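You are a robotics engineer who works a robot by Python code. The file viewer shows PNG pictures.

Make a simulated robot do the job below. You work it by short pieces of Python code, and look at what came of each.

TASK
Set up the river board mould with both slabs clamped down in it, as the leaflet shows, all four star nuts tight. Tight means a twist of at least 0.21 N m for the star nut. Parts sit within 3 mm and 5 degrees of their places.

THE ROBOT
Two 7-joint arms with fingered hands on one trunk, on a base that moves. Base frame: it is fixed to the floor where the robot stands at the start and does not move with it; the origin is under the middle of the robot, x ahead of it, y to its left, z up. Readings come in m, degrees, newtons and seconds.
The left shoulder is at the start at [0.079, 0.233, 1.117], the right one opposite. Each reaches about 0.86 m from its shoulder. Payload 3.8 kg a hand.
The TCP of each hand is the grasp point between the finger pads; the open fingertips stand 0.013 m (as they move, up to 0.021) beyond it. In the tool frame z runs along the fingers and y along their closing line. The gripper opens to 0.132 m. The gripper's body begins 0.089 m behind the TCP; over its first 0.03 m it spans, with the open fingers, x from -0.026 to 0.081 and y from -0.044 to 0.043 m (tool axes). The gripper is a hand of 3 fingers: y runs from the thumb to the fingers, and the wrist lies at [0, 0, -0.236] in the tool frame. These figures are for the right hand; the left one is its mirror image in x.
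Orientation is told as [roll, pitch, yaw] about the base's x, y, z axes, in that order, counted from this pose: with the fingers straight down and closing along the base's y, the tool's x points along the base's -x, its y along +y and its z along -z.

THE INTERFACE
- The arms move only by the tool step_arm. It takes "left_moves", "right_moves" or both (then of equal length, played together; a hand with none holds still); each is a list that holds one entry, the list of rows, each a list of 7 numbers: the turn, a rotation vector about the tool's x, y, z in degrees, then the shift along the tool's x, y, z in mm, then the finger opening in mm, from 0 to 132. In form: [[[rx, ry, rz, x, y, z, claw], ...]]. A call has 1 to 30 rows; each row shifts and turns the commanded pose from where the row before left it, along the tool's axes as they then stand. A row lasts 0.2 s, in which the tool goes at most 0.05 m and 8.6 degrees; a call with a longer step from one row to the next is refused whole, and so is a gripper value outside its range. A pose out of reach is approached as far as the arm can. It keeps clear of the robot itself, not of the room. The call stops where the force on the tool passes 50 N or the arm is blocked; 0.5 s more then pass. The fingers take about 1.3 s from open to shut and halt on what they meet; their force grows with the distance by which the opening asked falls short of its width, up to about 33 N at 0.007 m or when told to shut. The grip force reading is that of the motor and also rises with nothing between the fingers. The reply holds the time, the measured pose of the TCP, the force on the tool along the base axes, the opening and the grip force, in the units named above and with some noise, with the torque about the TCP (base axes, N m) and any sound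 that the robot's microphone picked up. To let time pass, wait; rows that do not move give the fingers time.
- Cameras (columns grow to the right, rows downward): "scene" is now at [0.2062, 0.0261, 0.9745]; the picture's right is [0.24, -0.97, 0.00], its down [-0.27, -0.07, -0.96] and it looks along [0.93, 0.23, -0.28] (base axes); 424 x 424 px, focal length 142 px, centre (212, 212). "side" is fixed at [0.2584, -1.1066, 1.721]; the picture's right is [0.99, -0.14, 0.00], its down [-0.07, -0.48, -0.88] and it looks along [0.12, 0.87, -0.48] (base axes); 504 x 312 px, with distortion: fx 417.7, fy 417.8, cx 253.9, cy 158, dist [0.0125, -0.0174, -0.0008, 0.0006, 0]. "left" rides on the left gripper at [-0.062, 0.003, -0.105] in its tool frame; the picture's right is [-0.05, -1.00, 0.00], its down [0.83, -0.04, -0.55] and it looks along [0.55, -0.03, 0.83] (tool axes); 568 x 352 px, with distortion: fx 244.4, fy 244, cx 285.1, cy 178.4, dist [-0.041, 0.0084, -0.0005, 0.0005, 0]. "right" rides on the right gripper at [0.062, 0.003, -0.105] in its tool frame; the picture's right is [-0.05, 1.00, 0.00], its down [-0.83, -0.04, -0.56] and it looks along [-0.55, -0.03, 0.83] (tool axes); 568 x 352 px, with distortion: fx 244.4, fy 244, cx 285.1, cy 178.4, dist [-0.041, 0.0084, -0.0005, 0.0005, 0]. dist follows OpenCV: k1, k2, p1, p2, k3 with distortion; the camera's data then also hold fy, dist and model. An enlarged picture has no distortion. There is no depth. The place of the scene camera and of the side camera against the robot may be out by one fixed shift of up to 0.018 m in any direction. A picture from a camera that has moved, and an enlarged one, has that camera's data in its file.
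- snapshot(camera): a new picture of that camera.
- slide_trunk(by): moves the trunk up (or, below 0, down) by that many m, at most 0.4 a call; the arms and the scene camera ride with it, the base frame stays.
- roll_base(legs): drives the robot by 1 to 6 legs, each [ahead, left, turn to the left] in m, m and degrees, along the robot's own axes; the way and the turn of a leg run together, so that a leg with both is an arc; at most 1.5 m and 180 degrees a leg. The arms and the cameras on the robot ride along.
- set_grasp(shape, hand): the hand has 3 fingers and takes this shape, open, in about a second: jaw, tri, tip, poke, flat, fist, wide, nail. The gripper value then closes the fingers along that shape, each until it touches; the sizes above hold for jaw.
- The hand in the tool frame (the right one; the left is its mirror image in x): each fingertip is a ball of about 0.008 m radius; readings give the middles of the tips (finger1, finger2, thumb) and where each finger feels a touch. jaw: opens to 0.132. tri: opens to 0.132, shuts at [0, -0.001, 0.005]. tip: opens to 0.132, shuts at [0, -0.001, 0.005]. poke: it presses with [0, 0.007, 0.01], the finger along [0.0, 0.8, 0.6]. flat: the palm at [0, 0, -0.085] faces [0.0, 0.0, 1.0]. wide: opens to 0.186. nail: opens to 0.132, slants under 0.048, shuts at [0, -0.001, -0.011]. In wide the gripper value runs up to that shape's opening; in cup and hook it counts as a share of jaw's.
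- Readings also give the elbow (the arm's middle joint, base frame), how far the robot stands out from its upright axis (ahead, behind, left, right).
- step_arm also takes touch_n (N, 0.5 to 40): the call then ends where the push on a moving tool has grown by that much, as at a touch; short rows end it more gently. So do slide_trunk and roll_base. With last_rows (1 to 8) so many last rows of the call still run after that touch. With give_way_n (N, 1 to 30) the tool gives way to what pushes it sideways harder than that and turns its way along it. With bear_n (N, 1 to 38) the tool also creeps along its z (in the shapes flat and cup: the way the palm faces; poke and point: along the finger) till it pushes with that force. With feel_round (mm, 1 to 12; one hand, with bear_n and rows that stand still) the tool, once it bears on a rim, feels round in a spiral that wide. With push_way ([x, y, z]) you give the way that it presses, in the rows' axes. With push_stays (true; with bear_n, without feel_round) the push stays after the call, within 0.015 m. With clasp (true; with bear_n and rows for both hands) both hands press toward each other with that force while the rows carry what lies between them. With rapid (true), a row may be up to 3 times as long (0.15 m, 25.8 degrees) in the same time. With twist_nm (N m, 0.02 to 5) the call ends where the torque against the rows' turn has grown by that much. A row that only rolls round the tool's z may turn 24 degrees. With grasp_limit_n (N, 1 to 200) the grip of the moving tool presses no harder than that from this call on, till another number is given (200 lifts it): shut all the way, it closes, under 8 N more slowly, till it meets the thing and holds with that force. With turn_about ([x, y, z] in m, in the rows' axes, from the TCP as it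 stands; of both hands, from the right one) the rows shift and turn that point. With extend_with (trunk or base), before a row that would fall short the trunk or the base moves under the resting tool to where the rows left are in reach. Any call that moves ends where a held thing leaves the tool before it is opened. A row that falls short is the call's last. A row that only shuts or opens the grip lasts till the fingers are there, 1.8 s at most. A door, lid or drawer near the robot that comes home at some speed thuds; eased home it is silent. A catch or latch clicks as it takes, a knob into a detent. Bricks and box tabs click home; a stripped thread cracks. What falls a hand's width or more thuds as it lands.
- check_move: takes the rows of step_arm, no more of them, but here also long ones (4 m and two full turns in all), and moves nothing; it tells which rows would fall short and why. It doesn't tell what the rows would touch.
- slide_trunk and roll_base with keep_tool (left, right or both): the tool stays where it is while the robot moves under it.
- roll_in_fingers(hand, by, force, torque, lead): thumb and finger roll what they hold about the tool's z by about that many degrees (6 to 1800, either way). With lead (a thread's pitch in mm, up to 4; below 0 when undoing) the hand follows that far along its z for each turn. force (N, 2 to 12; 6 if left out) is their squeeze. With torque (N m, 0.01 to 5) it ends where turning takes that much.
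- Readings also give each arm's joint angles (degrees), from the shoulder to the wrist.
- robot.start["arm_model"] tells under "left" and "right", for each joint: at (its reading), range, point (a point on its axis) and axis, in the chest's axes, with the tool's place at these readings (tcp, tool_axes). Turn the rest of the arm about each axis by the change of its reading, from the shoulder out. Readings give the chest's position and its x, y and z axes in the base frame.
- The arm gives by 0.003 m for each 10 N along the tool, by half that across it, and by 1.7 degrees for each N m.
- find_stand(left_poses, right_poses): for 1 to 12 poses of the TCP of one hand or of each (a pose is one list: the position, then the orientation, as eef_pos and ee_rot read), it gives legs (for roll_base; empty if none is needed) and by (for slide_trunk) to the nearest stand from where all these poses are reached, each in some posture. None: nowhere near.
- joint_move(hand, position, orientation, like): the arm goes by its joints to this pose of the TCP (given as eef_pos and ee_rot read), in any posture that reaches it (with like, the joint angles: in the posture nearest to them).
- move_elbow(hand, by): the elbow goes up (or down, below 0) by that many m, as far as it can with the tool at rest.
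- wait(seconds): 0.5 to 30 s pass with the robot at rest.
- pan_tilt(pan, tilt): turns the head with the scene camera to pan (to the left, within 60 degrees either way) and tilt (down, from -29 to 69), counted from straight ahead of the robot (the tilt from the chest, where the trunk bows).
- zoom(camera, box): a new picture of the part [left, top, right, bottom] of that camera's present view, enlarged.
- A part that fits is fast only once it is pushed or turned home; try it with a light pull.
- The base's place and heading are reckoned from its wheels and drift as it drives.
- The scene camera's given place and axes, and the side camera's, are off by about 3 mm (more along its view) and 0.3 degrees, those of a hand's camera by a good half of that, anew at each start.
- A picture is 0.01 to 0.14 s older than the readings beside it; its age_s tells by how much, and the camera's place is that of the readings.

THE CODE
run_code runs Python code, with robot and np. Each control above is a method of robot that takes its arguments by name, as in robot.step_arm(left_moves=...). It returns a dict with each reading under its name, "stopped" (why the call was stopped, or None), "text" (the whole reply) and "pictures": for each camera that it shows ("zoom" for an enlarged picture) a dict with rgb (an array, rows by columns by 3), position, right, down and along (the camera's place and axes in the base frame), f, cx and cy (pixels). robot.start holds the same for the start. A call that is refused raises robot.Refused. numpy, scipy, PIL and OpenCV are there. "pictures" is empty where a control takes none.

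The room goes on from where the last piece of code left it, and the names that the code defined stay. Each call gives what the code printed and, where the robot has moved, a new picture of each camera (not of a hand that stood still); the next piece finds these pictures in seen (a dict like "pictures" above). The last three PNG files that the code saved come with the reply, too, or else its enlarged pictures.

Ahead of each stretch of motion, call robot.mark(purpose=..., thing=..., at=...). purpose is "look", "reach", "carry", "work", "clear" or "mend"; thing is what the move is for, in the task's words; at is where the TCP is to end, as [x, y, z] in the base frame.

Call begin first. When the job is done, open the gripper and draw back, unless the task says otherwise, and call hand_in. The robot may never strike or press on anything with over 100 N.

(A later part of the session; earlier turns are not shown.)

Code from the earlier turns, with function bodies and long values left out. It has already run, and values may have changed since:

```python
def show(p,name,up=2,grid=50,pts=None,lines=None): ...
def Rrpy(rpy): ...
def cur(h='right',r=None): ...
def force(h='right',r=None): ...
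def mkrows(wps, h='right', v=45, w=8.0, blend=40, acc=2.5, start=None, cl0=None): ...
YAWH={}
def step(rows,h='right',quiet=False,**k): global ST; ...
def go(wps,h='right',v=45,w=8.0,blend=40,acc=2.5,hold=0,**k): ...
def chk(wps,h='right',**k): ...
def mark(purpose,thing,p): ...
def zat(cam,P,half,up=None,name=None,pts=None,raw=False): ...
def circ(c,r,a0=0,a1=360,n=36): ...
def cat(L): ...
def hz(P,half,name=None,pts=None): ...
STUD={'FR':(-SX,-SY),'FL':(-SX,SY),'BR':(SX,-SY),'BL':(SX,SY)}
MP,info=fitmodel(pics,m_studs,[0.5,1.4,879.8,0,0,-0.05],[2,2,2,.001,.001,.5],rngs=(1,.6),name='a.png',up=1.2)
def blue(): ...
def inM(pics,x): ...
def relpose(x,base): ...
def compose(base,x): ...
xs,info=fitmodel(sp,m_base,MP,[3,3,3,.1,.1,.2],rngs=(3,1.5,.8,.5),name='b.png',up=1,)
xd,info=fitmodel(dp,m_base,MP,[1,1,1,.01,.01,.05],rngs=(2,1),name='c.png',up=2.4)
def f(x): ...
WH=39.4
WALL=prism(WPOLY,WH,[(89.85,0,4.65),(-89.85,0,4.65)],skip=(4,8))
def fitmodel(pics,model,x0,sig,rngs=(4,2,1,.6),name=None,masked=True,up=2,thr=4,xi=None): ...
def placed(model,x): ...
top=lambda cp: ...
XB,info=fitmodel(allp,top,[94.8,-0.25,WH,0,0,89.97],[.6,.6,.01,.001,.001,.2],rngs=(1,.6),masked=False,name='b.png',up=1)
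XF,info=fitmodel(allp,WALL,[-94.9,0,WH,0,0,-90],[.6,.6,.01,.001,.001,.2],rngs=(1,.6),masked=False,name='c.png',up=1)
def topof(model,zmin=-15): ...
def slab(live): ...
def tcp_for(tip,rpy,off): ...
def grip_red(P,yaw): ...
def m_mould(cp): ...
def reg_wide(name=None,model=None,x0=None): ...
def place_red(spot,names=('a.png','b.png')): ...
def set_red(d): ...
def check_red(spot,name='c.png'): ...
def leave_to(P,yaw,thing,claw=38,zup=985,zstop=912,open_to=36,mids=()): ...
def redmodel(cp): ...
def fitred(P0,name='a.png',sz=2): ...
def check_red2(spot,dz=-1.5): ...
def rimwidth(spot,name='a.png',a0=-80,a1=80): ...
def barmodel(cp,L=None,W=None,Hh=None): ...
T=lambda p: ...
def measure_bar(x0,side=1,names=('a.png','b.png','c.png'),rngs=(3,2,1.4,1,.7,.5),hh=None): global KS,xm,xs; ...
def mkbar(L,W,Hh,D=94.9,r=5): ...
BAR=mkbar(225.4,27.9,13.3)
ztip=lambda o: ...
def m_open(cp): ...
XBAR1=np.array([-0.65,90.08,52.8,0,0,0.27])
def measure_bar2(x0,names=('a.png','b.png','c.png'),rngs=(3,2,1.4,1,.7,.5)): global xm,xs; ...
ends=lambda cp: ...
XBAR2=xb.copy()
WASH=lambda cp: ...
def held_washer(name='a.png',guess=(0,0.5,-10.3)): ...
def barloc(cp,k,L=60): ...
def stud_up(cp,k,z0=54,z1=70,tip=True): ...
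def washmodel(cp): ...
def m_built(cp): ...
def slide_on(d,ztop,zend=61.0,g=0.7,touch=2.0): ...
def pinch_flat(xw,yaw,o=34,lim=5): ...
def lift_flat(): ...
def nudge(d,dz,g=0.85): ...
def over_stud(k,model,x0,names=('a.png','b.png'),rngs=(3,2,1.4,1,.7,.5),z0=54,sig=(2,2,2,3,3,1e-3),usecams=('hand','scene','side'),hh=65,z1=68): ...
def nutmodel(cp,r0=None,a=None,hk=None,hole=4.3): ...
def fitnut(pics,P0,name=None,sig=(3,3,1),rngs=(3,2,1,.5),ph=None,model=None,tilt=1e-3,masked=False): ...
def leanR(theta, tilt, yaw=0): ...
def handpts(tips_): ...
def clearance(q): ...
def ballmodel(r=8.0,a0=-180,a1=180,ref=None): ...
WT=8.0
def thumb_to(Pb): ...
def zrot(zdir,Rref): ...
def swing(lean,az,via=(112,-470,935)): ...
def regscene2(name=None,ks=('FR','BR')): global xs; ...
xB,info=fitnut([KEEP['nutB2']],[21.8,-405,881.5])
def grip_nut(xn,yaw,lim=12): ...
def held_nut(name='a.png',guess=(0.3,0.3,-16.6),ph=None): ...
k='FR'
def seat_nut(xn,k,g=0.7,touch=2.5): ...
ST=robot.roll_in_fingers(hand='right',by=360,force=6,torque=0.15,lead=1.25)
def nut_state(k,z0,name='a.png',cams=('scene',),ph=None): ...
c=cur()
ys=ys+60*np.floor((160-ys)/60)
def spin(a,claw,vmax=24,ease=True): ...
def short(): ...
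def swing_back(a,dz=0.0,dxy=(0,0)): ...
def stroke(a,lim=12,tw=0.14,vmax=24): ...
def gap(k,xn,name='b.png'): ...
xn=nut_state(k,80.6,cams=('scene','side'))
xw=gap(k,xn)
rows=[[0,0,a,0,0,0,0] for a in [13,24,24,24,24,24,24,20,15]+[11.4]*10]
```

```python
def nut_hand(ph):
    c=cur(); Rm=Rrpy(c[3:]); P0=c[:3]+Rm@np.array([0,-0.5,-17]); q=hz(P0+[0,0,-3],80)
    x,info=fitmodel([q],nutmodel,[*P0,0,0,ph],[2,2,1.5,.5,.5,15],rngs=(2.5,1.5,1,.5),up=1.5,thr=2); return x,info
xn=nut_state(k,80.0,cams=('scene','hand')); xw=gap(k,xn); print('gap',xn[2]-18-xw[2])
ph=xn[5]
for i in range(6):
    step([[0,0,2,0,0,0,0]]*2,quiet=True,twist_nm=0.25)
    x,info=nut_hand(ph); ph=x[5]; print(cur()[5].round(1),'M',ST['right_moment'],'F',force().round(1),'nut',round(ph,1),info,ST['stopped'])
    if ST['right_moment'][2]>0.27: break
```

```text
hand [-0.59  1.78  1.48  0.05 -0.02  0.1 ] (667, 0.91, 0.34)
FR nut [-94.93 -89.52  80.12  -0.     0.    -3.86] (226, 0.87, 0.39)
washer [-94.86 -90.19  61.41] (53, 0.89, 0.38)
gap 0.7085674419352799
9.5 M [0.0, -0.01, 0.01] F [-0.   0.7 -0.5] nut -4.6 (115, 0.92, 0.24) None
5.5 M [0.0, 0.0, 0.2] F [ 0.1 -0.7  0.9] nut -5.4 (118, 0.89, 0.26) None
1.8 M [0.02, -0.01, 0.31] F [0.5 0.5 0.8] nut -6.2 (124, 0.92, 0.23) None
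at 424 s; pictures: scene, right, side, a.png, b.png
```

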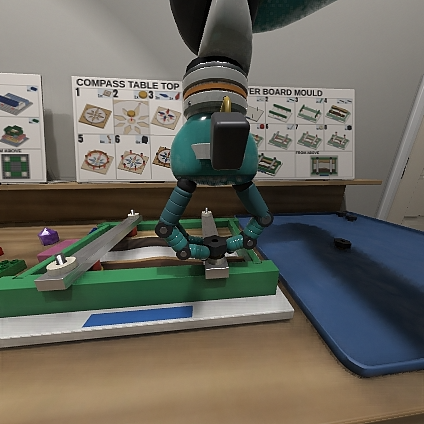

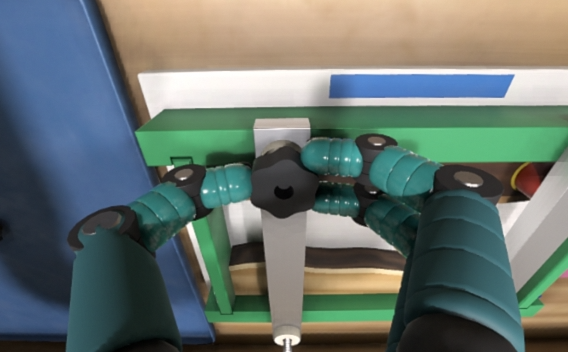

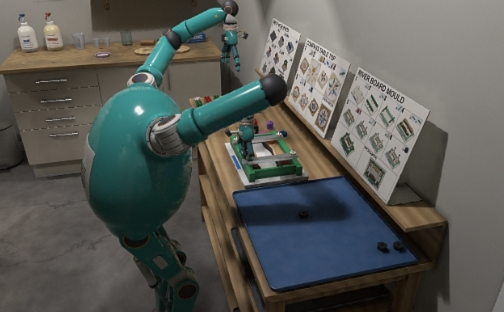

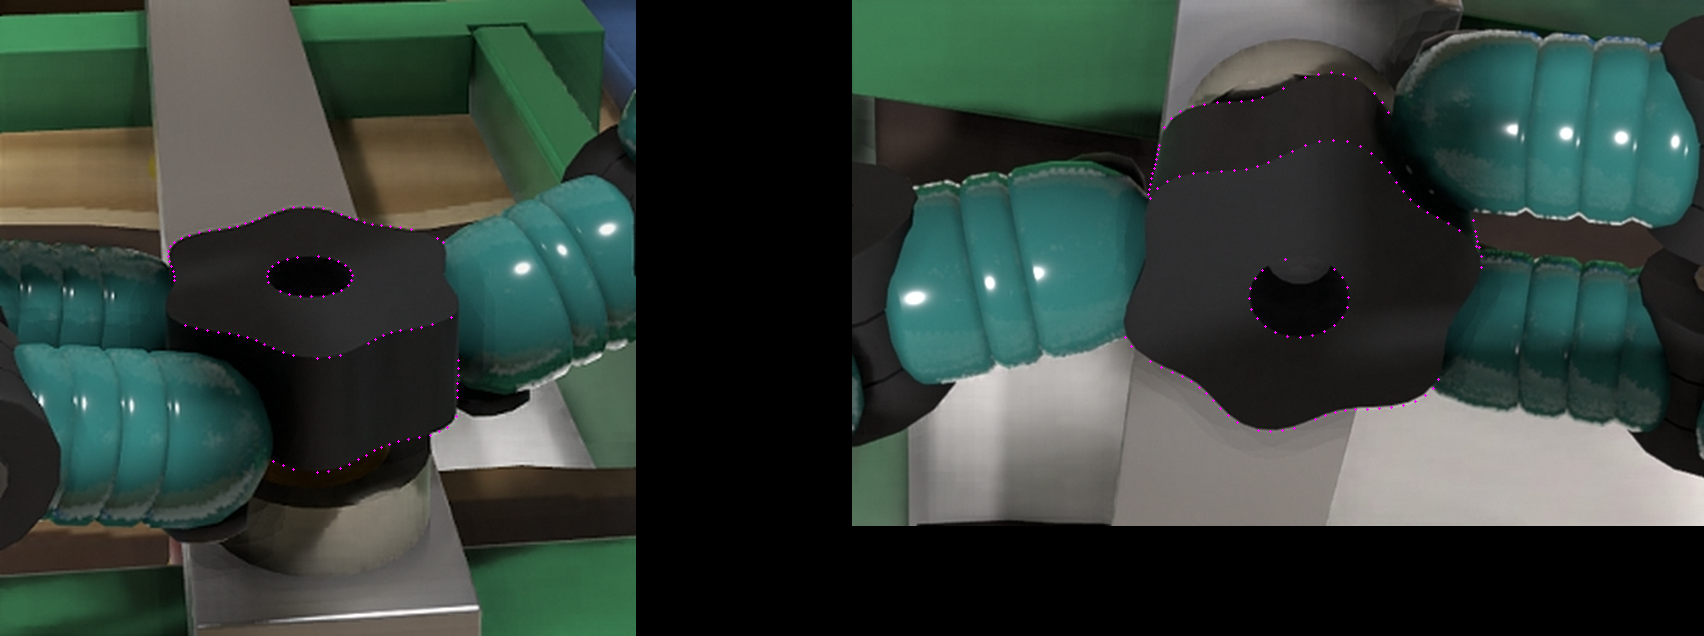

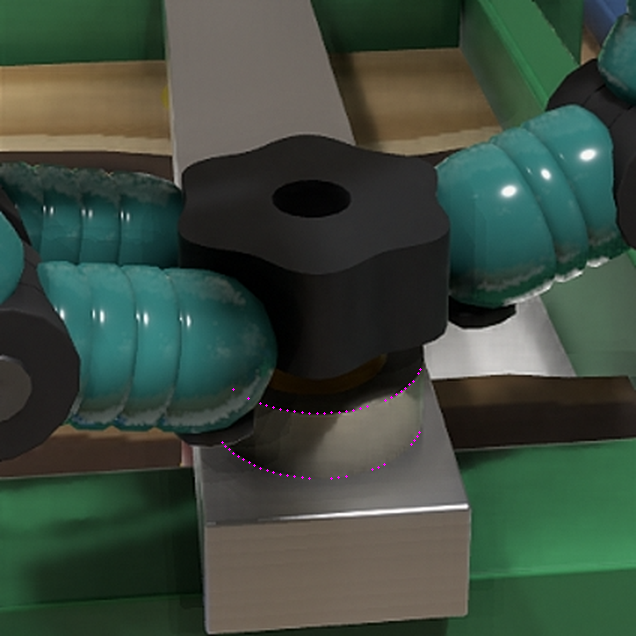

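```python
NH=18.5
c=cur(); mark("clear","star nut",[c[0],c[1],995]); step([[0,0,0,0,0,0,39]],quiet=True); YAWH['right']=c[5]
yB=57.4; mark("reach","star nut",[xB[0],xB[1],865])
wps=[[c[0],c[1],995,0,0,c[5]],[xB[0]-10,xB[1]+30,985,0,0,yB*0.9,42],[xB[0],xB[1],935,0,0,yB,42],[None,None,896]]
chk(wps); go(wps,blend=[22,45,20],v=42,w=7.5)
xn,info=fitnut([hz(xB[:3],75)],xB[:3],ph=xB[5],sig=(4,4,1),rngs=(5,3,2,1,.5),masked=True); print(xn.round(2),info); assert info[1]>0.8 and info[0]>80
grip_nut(xn,yB)
k='BL'; Ps=compose(MP,np.array([*STUD[k],70,0,0,0]))[:3]
mark("carry","star nut",[Ps[0],Ps[1],950])
c=cur(); y0=120
wps=[[c[0],c[1]+5,1000,0,0,yB+5],[Ps[0]-6,Ps[1]-25,1000,0,0,y0],[Ps[0],Ps[1]+.5,982],[None,None,963]]
chk(wps); go(wps,v=42,w=7.5,blend=[45,30,8])
xn,info=held_nut('c.png')
x0=relpose(xn,MP+[0.5,0.7,1.5,0,0,0])
xn,d=over_stud(k,nutmodel,x0,sig=(2,2,2,2,2,5),hh=85,usecams=('hand','side','scene'))
```

```text
13 every row is in reach
right fingertips at the last pose, as now bent (base frame): [[0.551, 0.023, 0.908], [0.56, 0.045, 0.907], [0.607, 0.01, 0.909]]
t 428.7 pose [  24.1 -407.3  896.3   -0.1    0.    57.3] F [-1.1 -0.   0.5] M [-0.01, 0.01, 0.03] w 0.0411 gf 0.1 q [ 108.   94. -110.  108.  100.  -65. -106.] elb [-203. -560. 1254.] stop None ["right joints allow a turn about the tool's z of: [280.0, -60.0]"] []
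[  23.43 -407.4   880.89    0.     -0.     27.54] (130, 0.96, 0.16)
t 431.5 pose [  23.8 -406.3  865.1   -0.2    0.    57.3] F [ 0.8 -0.5  0.2] M [0.01, 0.03, 0.02] w 0.0233 gf 12.6 q [ 104.   92. -111.  108.   98.  -60. -106.] elb [-195. -558. 1242.] stop None ["right joints allow a turn about the tool's z of: [280.0, -60.0]"] [('right_touch', [[0.0082, 0.0129, -0.0107], [-0.0064, 0.0133, -0.0115], [0.0, -0.0149, -0.0139]])]
[[0.0118, 0.0183, -0.0109], [-0.0116, 0.0178, -0.0111], [-0.0003, -0.0219, -0.0131]]
17 every row is in reach
right fingertips at the last pose, as now bent (base frame): [[0.576, 0.505, 0.974], [0.561, 0.524, 0.974], [0.6, 0.539, 0.975]]
t 435.6 pose [ 93.6  91.8 962.6   0.2   0.1 120.4] F [-0.5 -0.4 -0.1] M [-0.02, 0.02, 0.0] w 0.0216 gf 12.1 q [ 117.   11.  -92.   36.  112.  -86. -153.] elb [ -91. -140. 1212.] stop None ["right joints allow a turn about the tool's z of: [330.0, -20.0]"] [('right_touch', [[0.0076, 0.0126, -0.011], [-0.0067, 0.0132, -0.0113], [-0.0003, -0.0161, -0.0124]])]
nut [ 94.87  92.02 979.96  -0.3    0.65 210.65] (130, 0.98, 0.23) in tool [  0.46  -1.13 -17.36]
hand [2.65 4.78 1.47 0.01 0.02 0.01] (284, 0.83, 0.28)
part [  91.73   85.5    99.41    0.19    0.03 -149.29] (155, 0.75, 0.42) to go [3.22 4.35]
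at 436 s; pictures: scene, right, side, c.png, b.png, a.png
```

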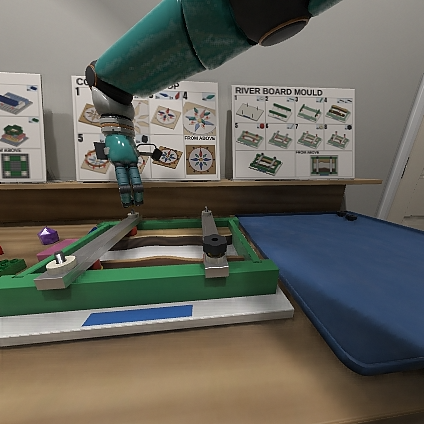

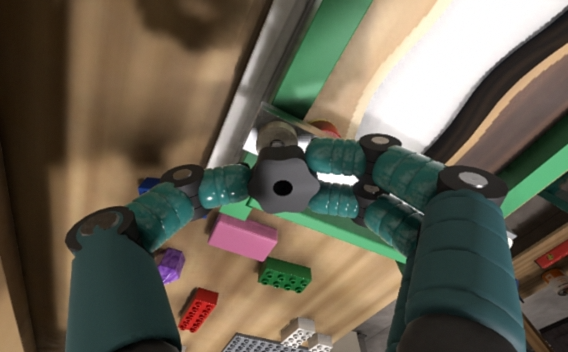

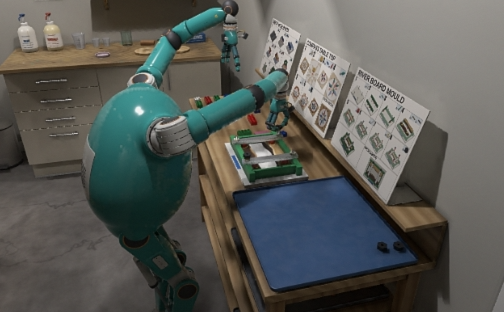

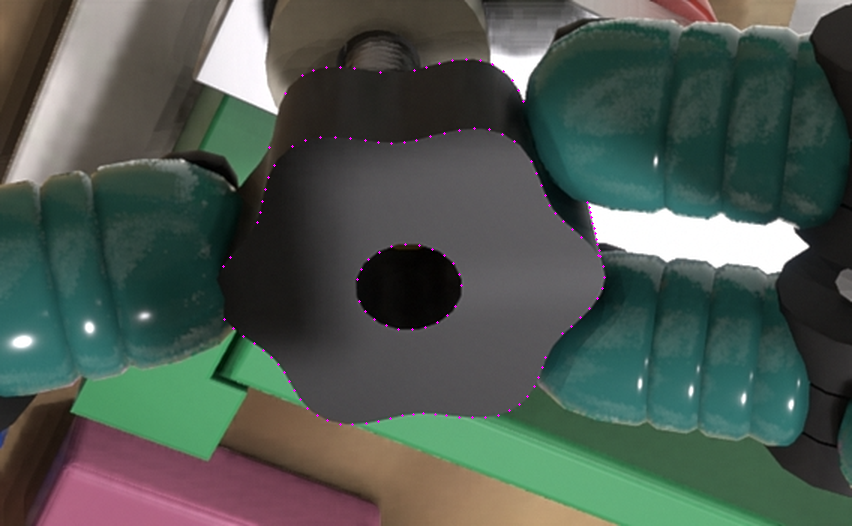

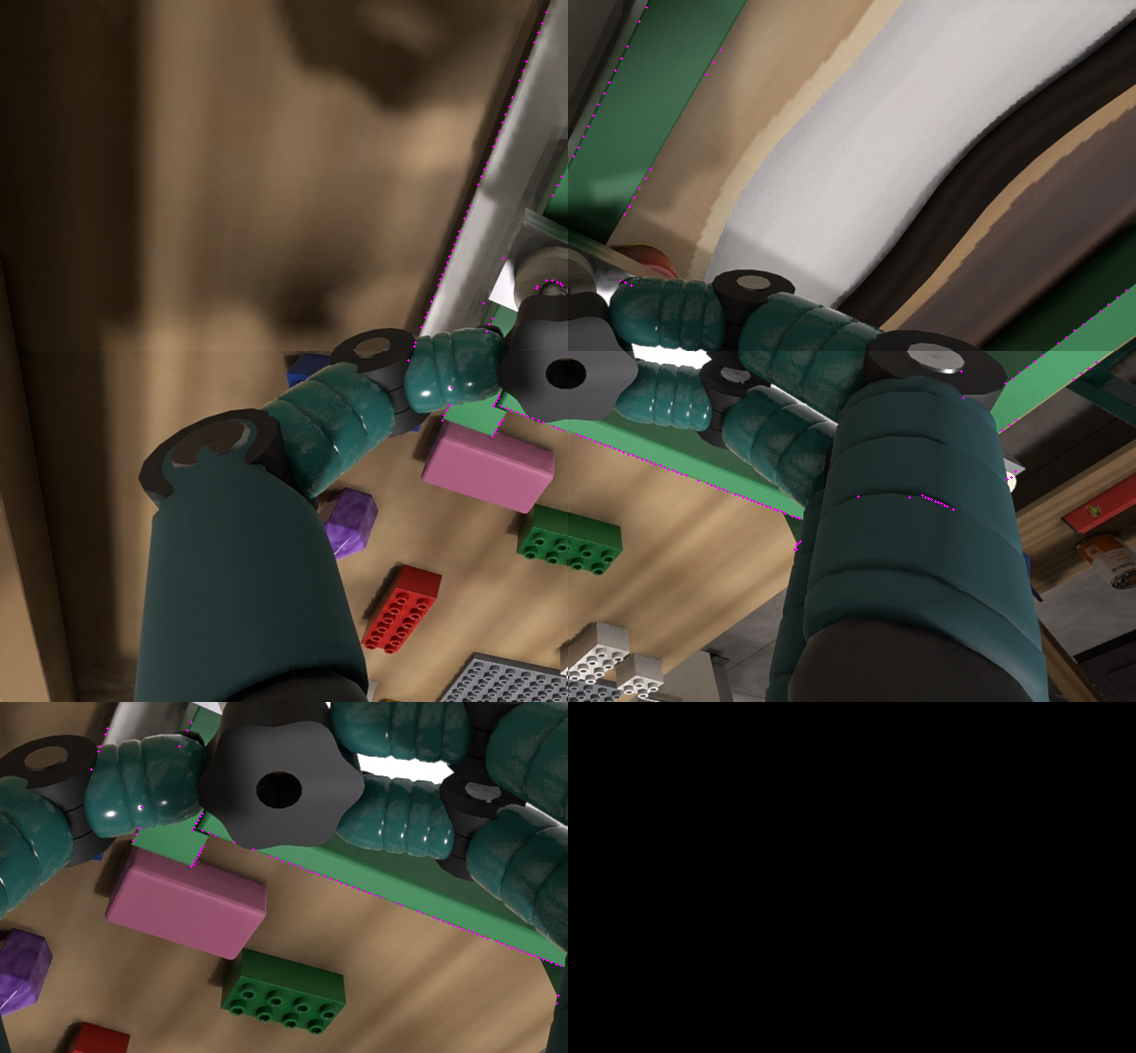

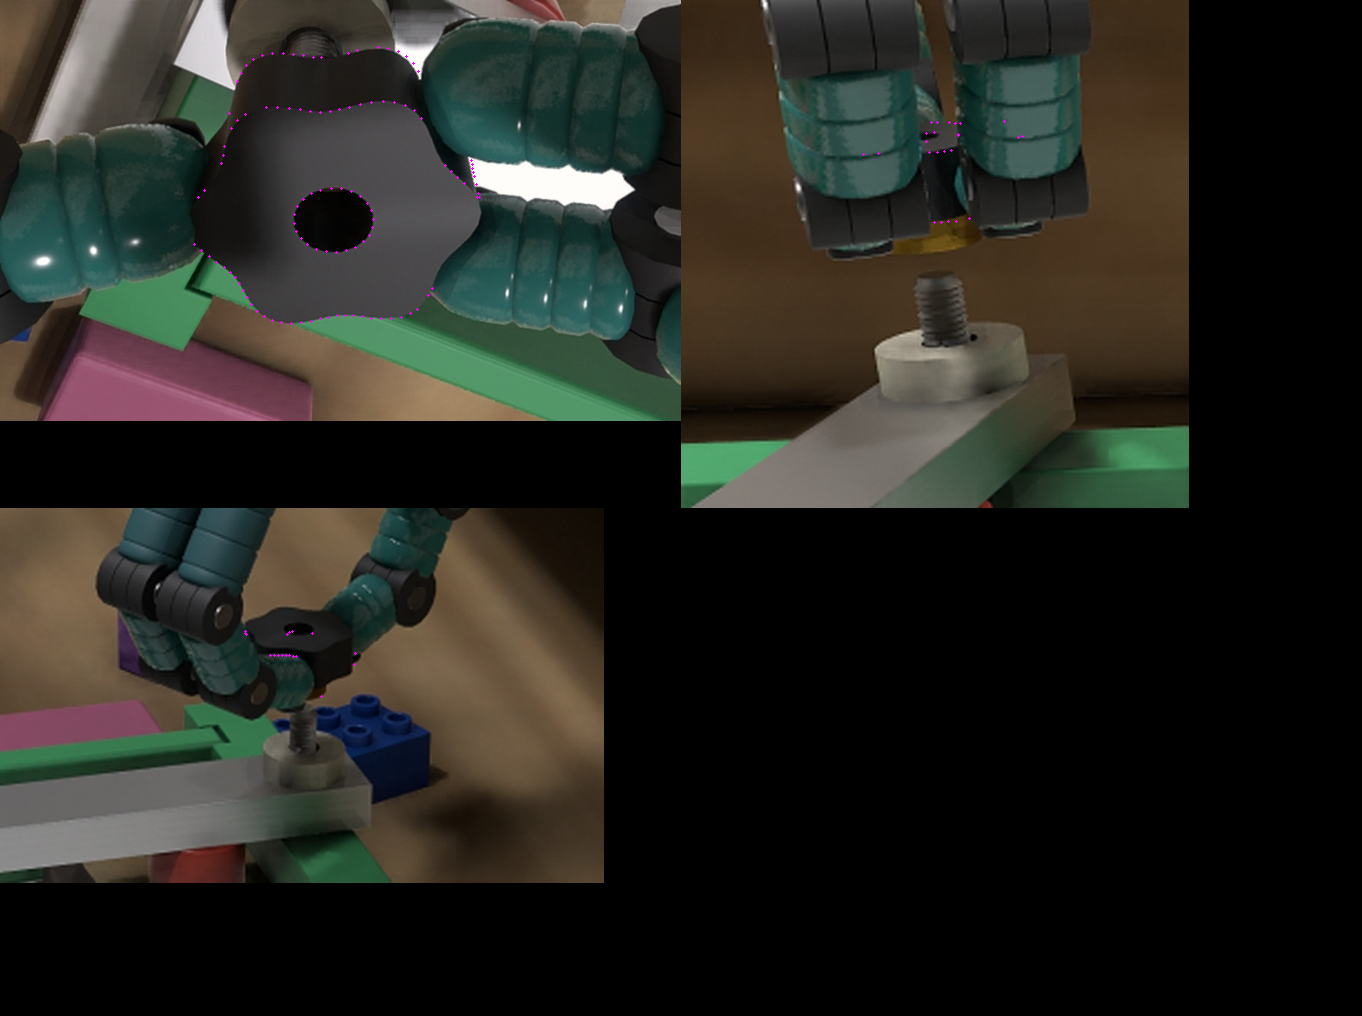

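```python
def m_built(cp):
    L=[]
    for XW in (XB,XF):
        P,T=topof(placed(WALL,XW),WH-1)(cp); m=np.abs(np.abs(P[:,1])-89.85)>24; L.append((P[m],T[m]))
    for x in (XBAR1,XBAR2):
        P,T=topof(placed(BAR,np.r_[x[0],x[1],53.1,0,0,x[5]]),52)(cp); m=np.hypot(np.abs(P[:,0])-94.95,np.abs(P[:,1])-89.85)>7; L.append((P[m],T[m]))
    return cat(L+blue())
def nutfull(cp):
    a=np.degrees(np.arctan2(cp[1],cp[0])); el=np.degrees(np.arctan2(cp[2],np.hypot(cp[0],cp[1])))
    return cat([nutmodel(cp)]+([circ([0,0,-NH],HUB,a-85,a+85,n=30)] if el<40 else []))
HUB=9.0
regscene2(ks=('FL','BL','BR'))
xn,info=held_nut(None); x0=relpose(xn,MP+[0.5,0.7,1.5,0,0,0]); print(x0.round(2))
xn,d=over_stud(k,nutfull,x0,sig=(2,2,2,1,1,5),hh=85,usecams=('hand','side','scene'))
Pw=compose(MP,xn)[:3]; pics=inM([zat('scene',Pw-[0,0,15],16)],xs)+inM([zat('side',Pw-[0,0,10],16)],xd)
x,info=fitmodel(pics,nutfull,xn,[3,3,2,1e-3,1e-3,1e-3],rngs=(3,2,1,.6),name='c.png',up=1.5,thr=2); print(x.round(2),info)
```

```text
scene [-0.26  0.57  0.72 -0.01  0.05  0.03] (360, 0.74, 0.38)
nut [ 94.89  92.   980.    -0.28   0.57 210.61] (138, 0.98, 0.21) in tool [  0.49  -1.13 -17.4 ]
[  93.74   89.88   98.86   -0.28    0.57 -149.36]
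hand [ 3.05  1.06  1.81 -0.01  0.02  0.08] (168, 0.87, 0.23)
part [  91.53   88.87   99.41    0.56    0.32 -149.6 ] (209, 0.7, 0.51) to go [3.42 0.98]
[  92.8    90.42   99.33    0.56    0.32 -149.6 ] (155, 0.78, 0.41)
at 436 s; pictures: b.png, a.png, c.png
```

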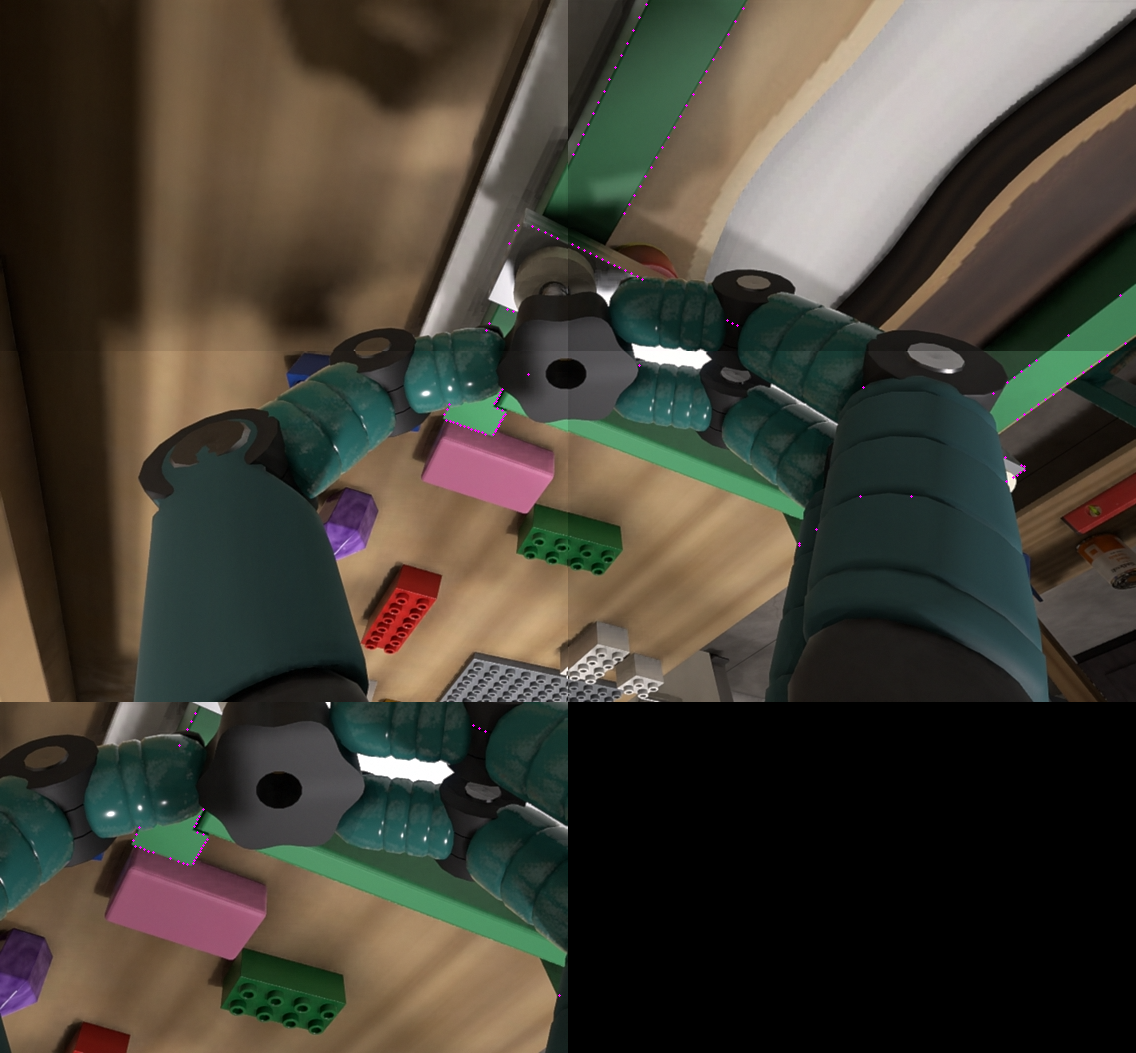

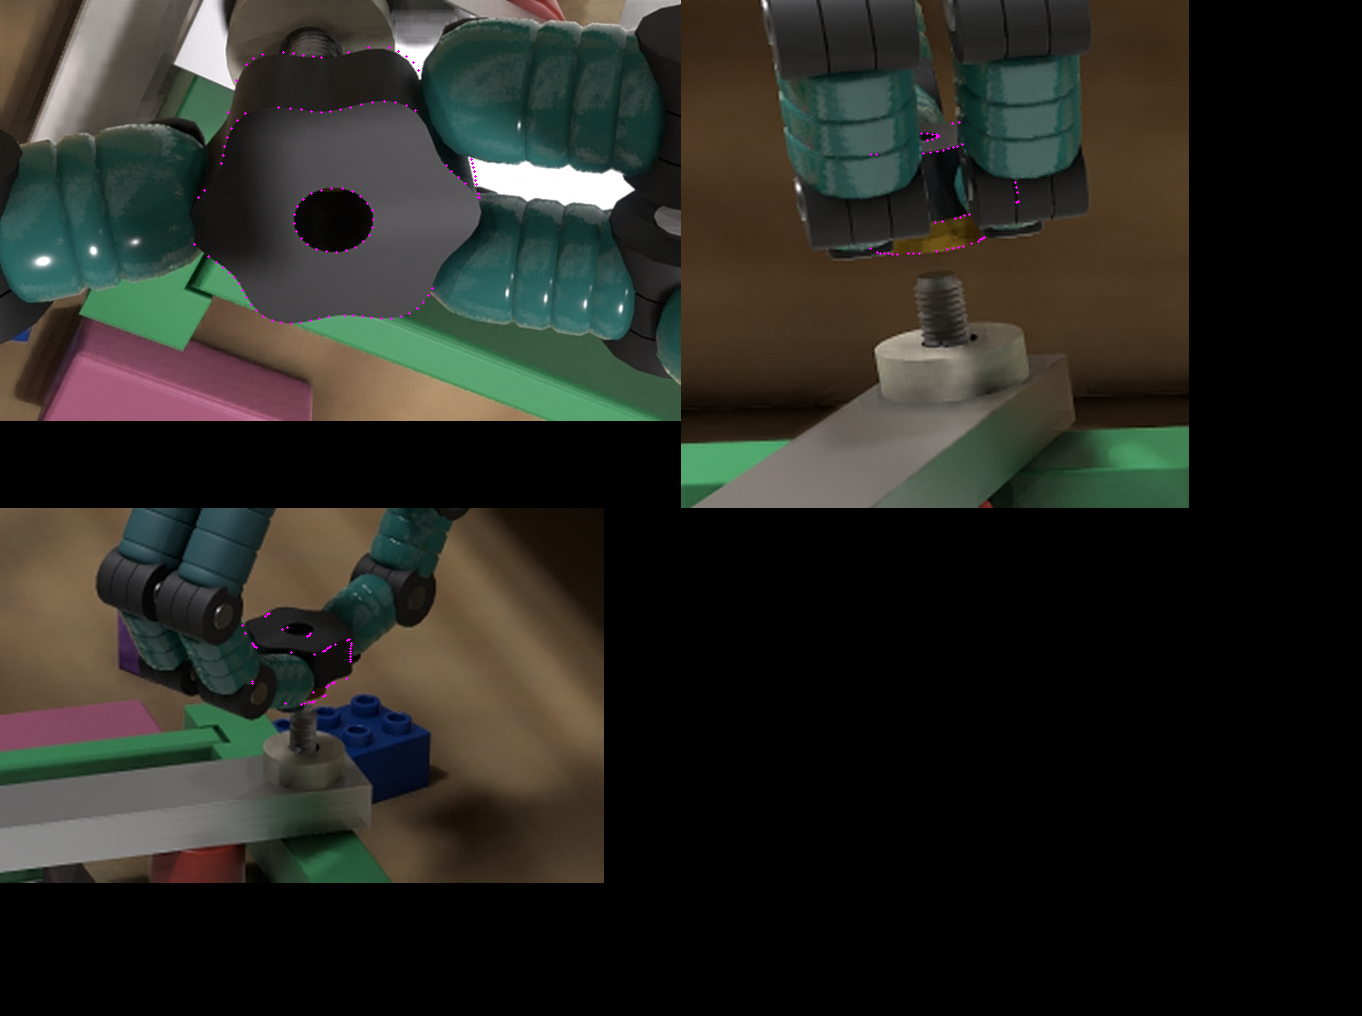

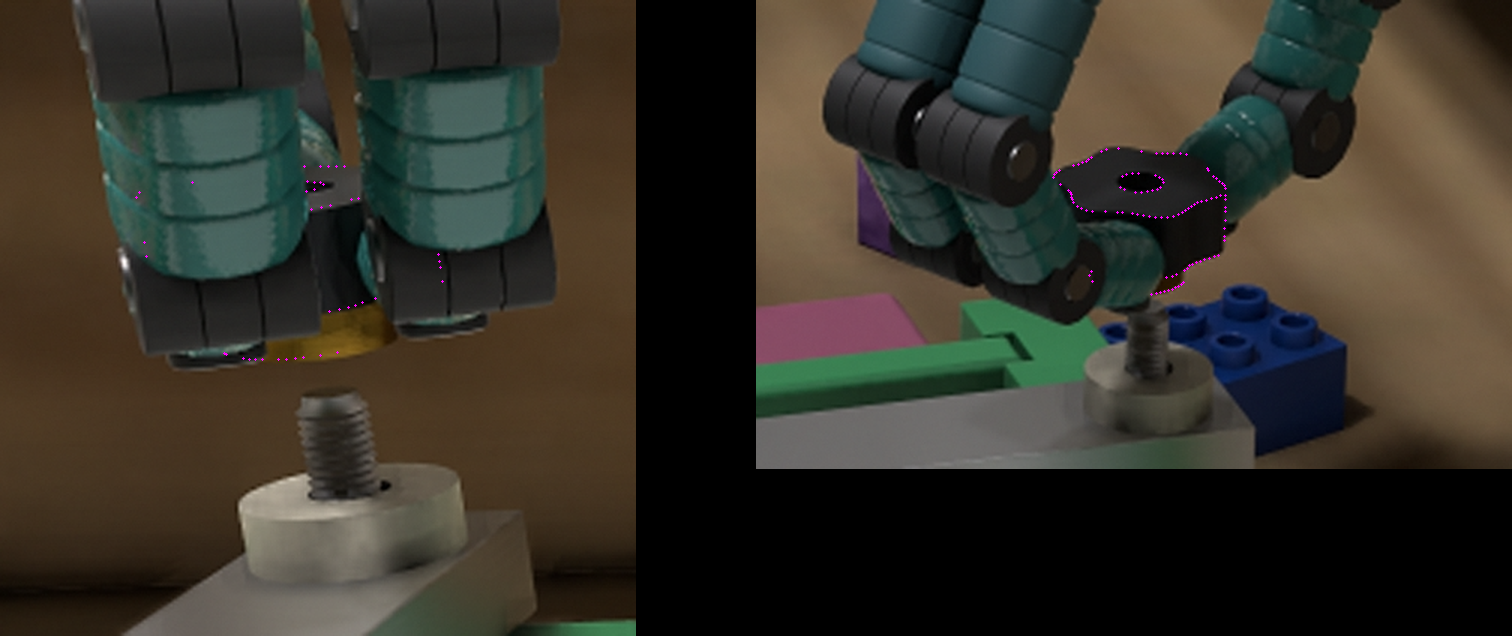

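```python
q=inM([zat('scene',compose(MP,np.array([*STUD['FR'],66,0,0,0]))[:3],22)],xs)
for r_ in (7.5,8,8.5,9,9.5,10):
    def hm(cp):
        a=np.degrees(np.arctan2(cp[1],cp[0])); return circ([0,0,0],r_,a-80,a+80,n=40)
    x,info=fitmodel(q,hm,[*STUD['FR'],61.5,0,0,0],[1e-3,.5,1,1e-3,1e-3,1e-3],rngs=(1,.7,.4),thr=2); print(r_,x[:3].round(2),info)
show(q[0],'c.png',2)
nudge([3.0,0.5],-5.0,.9)
xn,d=over_stud(k,nutfull,[*STUD[k],94.4,0.3,0.3,xn[5]],sig=(2,2,2,1,1,5),hh=85,names=('a.png',None),rngs=(2,1.4,1,.7,.5))
Pw=compose(MP,xn)[:3]; pics=inM([zat('scene',Pw-[0,0,15],16)],xs)+inM([zat('side',Pw-[0,0,10],16)],xd)
x,info=fitmodel(pics,nutfull,xn,[3,3,2,1e-3,1e-3,1e-3],rngs=(2,1,.6),name='b.png',up=1.5,thr=2); print(x.round(2),info)
```

```text
7.5 [-94.95 -90.11  60.78] (27, 0.7, 0.57)
8 [-94.95 -89.49  60.91] (35, 0.86, 0.4)
8.5 [-94.95 -89.46  61.38] (35, 0.91, 0.18)
9 [-94.95 -89.69  61.72] (26, 0.77, 0.42)
9.5 [-94.95 -90.23  61.81] (22, 0.82, 0.4)
10 [-94.95 -90.56  62.03] (22, 0.73, 0.44)
t 436.5 pose [ 95.4  93.8 958.    0.2   0.  120.4] F [ 0.6  0.2 -1.3] M [-0.04, 0.0, -0.02] w 0.0216 gf 12.1 q [ 117.   10.  -92.   34.  111.  -86. -154.] elb [ -92. -139. 1207.] stop None ["right joints allow a turn about the tool's z of: [330.0, -20.0]"] [('right_touch', [[0.0075, 0.0127, -0.011], [-0.0082, 0.0126, -0.0104], [0.0002, -0.0155, -0.0121]])]
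hand [ 2.1   2.5   1.79 -0.01  0.02  0.09] (200, 0.89, 0.24)
part [  94.19   89.55   94.57    0.44    0.52 -149.51] (218, 0.71, 0.43) to go [0.76 0.3 ]
[  95.85   91.95   94.16    0.44    0.52 -149.51] (161, 0.77, 0.38)
at 436 s; pictures: scene, right, side, c.png, a.png, b.png
```

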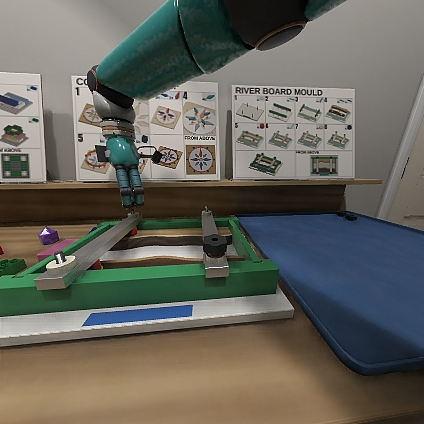

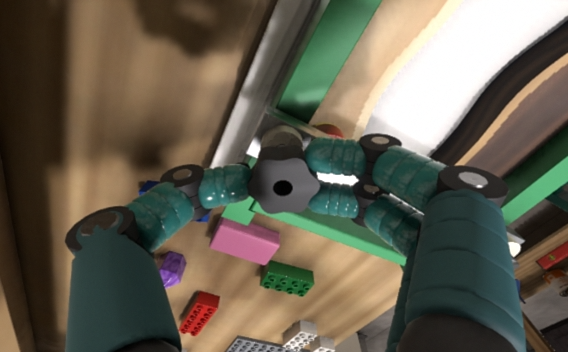

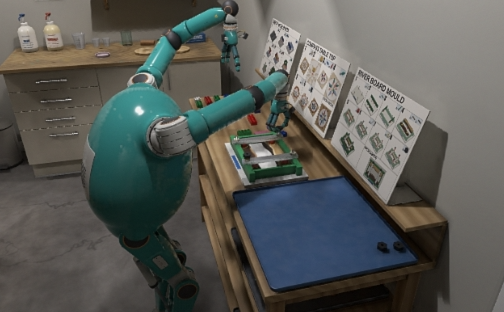

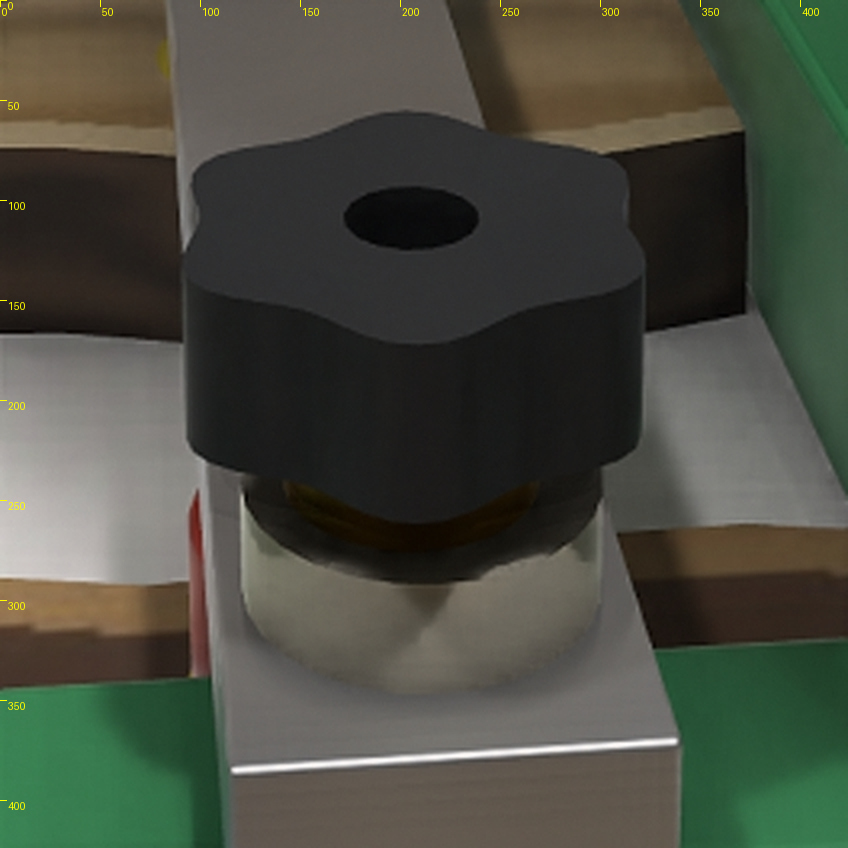

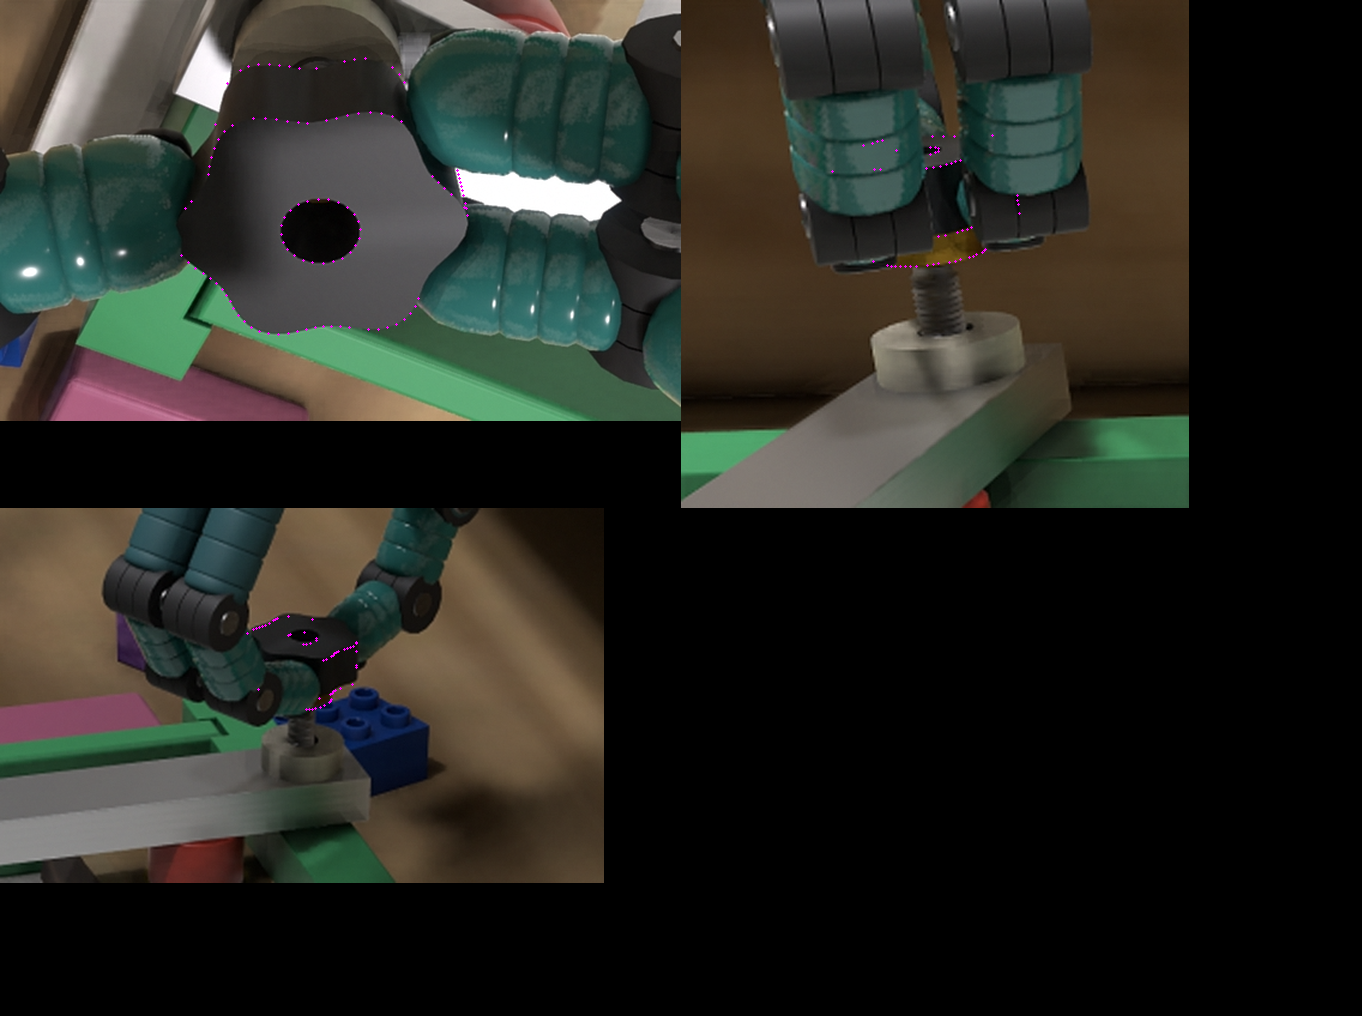

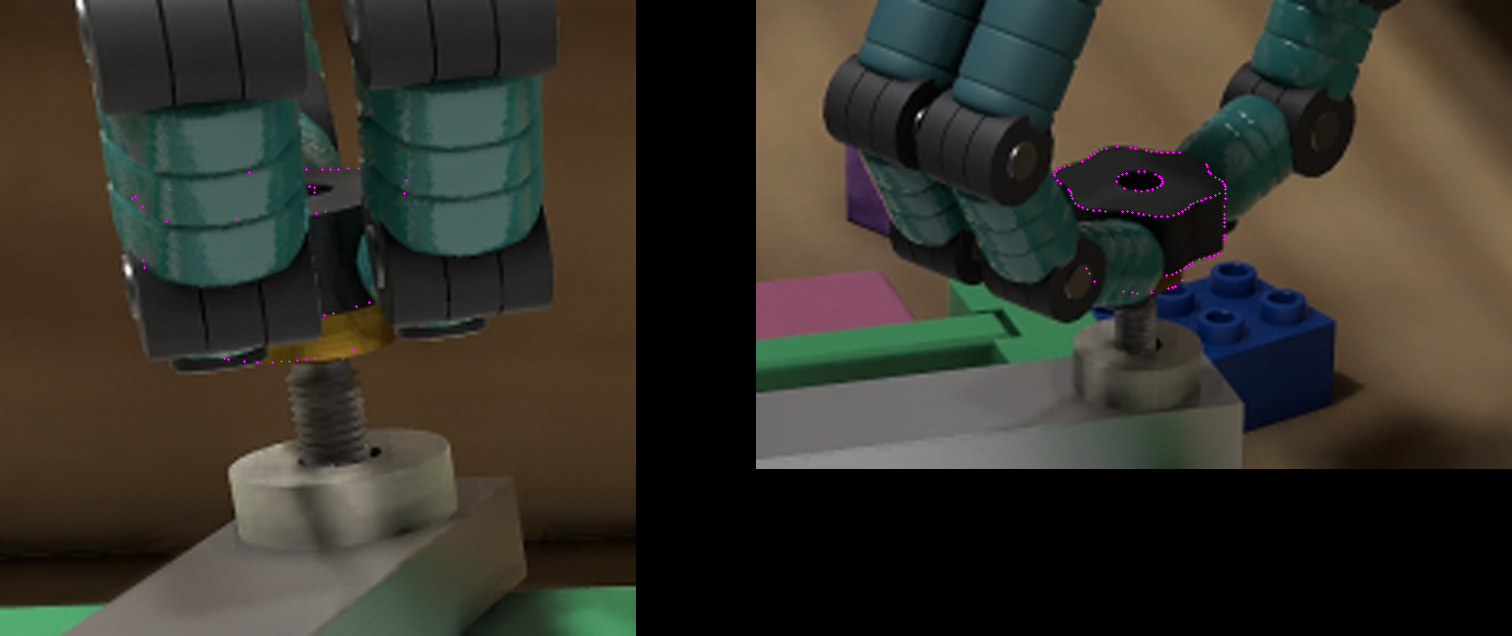

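```python
HUB=8.5
def seat_nut(ztop,d=(0,0),g=0.7,touch=2.5):
    c=cur(); t1=c+[g*d[0],g*d[1],min(-1.0,94-ztop),0,0,0]; t2=t1.copy(); t2[2]=c[2]+82.5-ztop
    r0,_=mkrows([t1],v=3,acc=0); r1,_=mkrows([t2],v=1.5,acc=0,start=t1)
    step(r0+r1,touch_n=touch); return ztop+cur()[2]-c[2]
zt=seat_nut(94.4,(0.3,0)); print(zt)
xn=nut_state(k,zt+1,cams=('side','hand'),ph=xn[5]); c=cur(); print('nut in tool',Rrpy(c[3:]).T@(held_nut(None)[0][:3]-c[:3]))
```

```text
t 438.6 pose [ 96.2  92.9 948.    0.2   0.  120.4] F [-3.7 -1.2 -2.2] M [0.01, -0.01, 0.02] w 0.0213 gf 11.9 q [ 116.    9.  -92.   33.  111.  -85. -154.] elb [ -92. -137. 1200.] stop stopped in row 8 (right hand): the force on the tool changed by as much as was asked; the commanded pose now lies on the row's line, as far along as the tool got ["right joints allow a turn about the tool's z of: [330.0, -20.0]", "stopped in row 8 (right hand): the force on the tool changed by as much as was asked; the commanded pose now lies on the row's line, as far along as the tool got"] [('right_touch', [[0.0075, 0.0132, -0.0103], [-0.0079, 0.0139, -0.0106], [0.0, -0.0146, -0.0126]])]
84.40000000000009
hand [ 2.28  1.65  0.9  -0.01  0.02  0.01] (165, 0.94, 0.23)
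BL nut [  94.82   89.21   86.24    0.      0.   -149.75] (192, 0.68, 0.49)
nut [ 97.08  93.04 965.17  -0.2    0.16 210.81] (126, 1.0, 0.21) in tool [  0.36  -0.74 -17.17]
nut in tool [  0.3593  -0.7399 -17.1749]
at 439 s; pictures: scene, right, side, a.png
```

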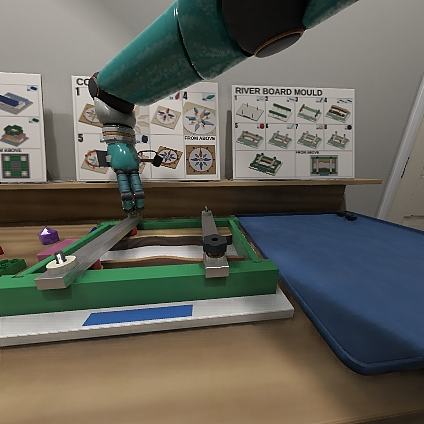

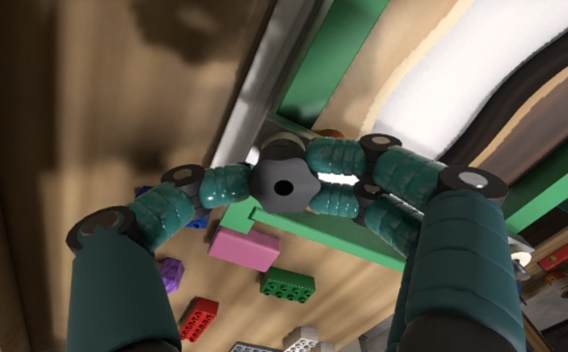

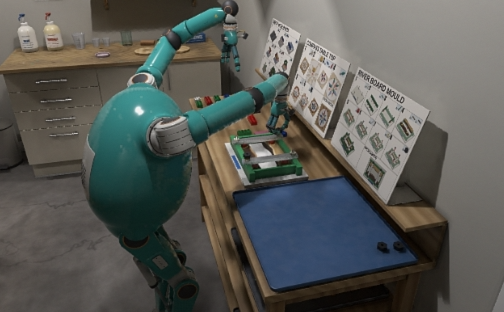

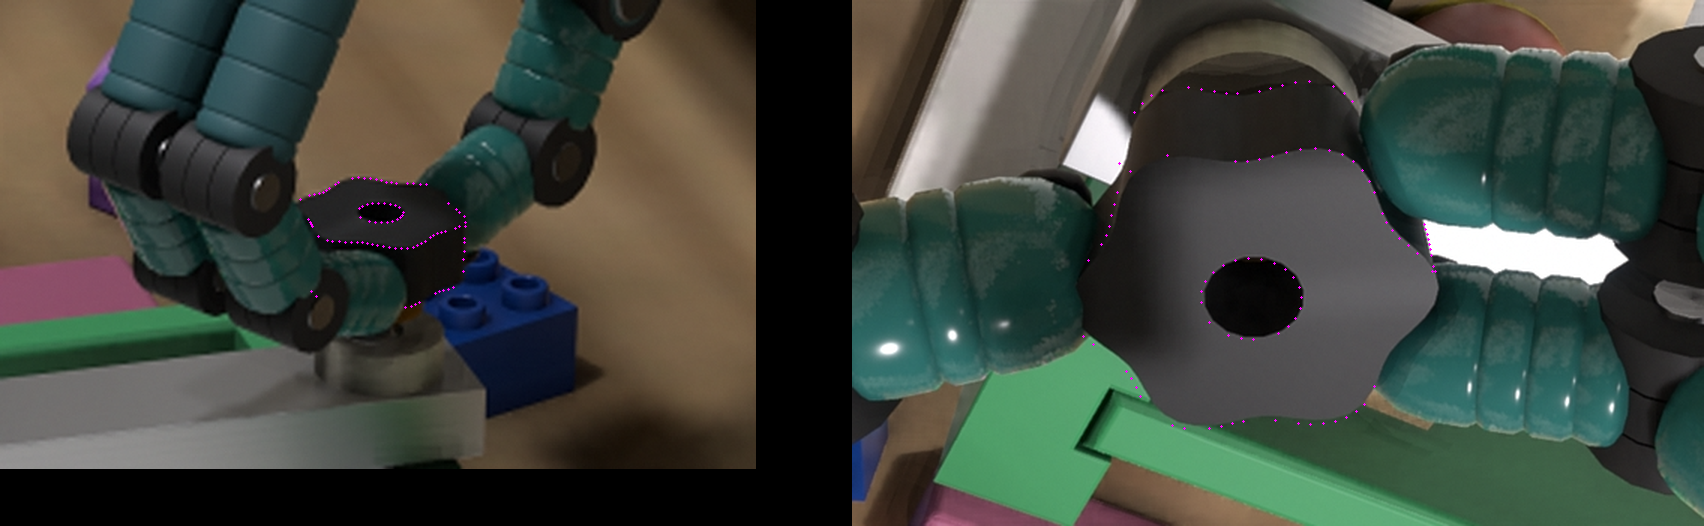

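```python
mark("work","star nut",[Ps[0],Ps[1],942])
c=cur(); sh=Rrpy(c[3:]).T@[-0.6,-0.2,-0.6]
rows=[[0,0,3,*[float(v) for v in sh],0]]+spin(303,0)
print(robot.check_move(right_moves=[rows])['text'][:200])
step(rows,quiet=True,bear_n=3,twist_nm=0.14,turn_about=[0.0002,-0.0006,0]); short()
xn=nut_state(k,84.3,cams=('scene','side')); 
```

```text
every row is in reach
right fingertips at the last pose, as now bent (base frame): [[0.597, 0.509, 0.959], [0.573, 0.508, 0.959], [0.584, 0.548, 0.96]]
t 442.8 pose [ 96.3  92.4 945.7  -0.1  -0.3 174.1] F [-0.6  0.7  3.4] M [0.01, 0.03, 0.05] w 0.0214 gf 12.2 q [114, 9, -86, 34, 104, -87, 153] stop None []
BL nut [95.24 90.02 83.93 -0.    0.   29.01] (158, 0.92, 0.23)
at 443 s; pictures: scene, right, side, a.png
```

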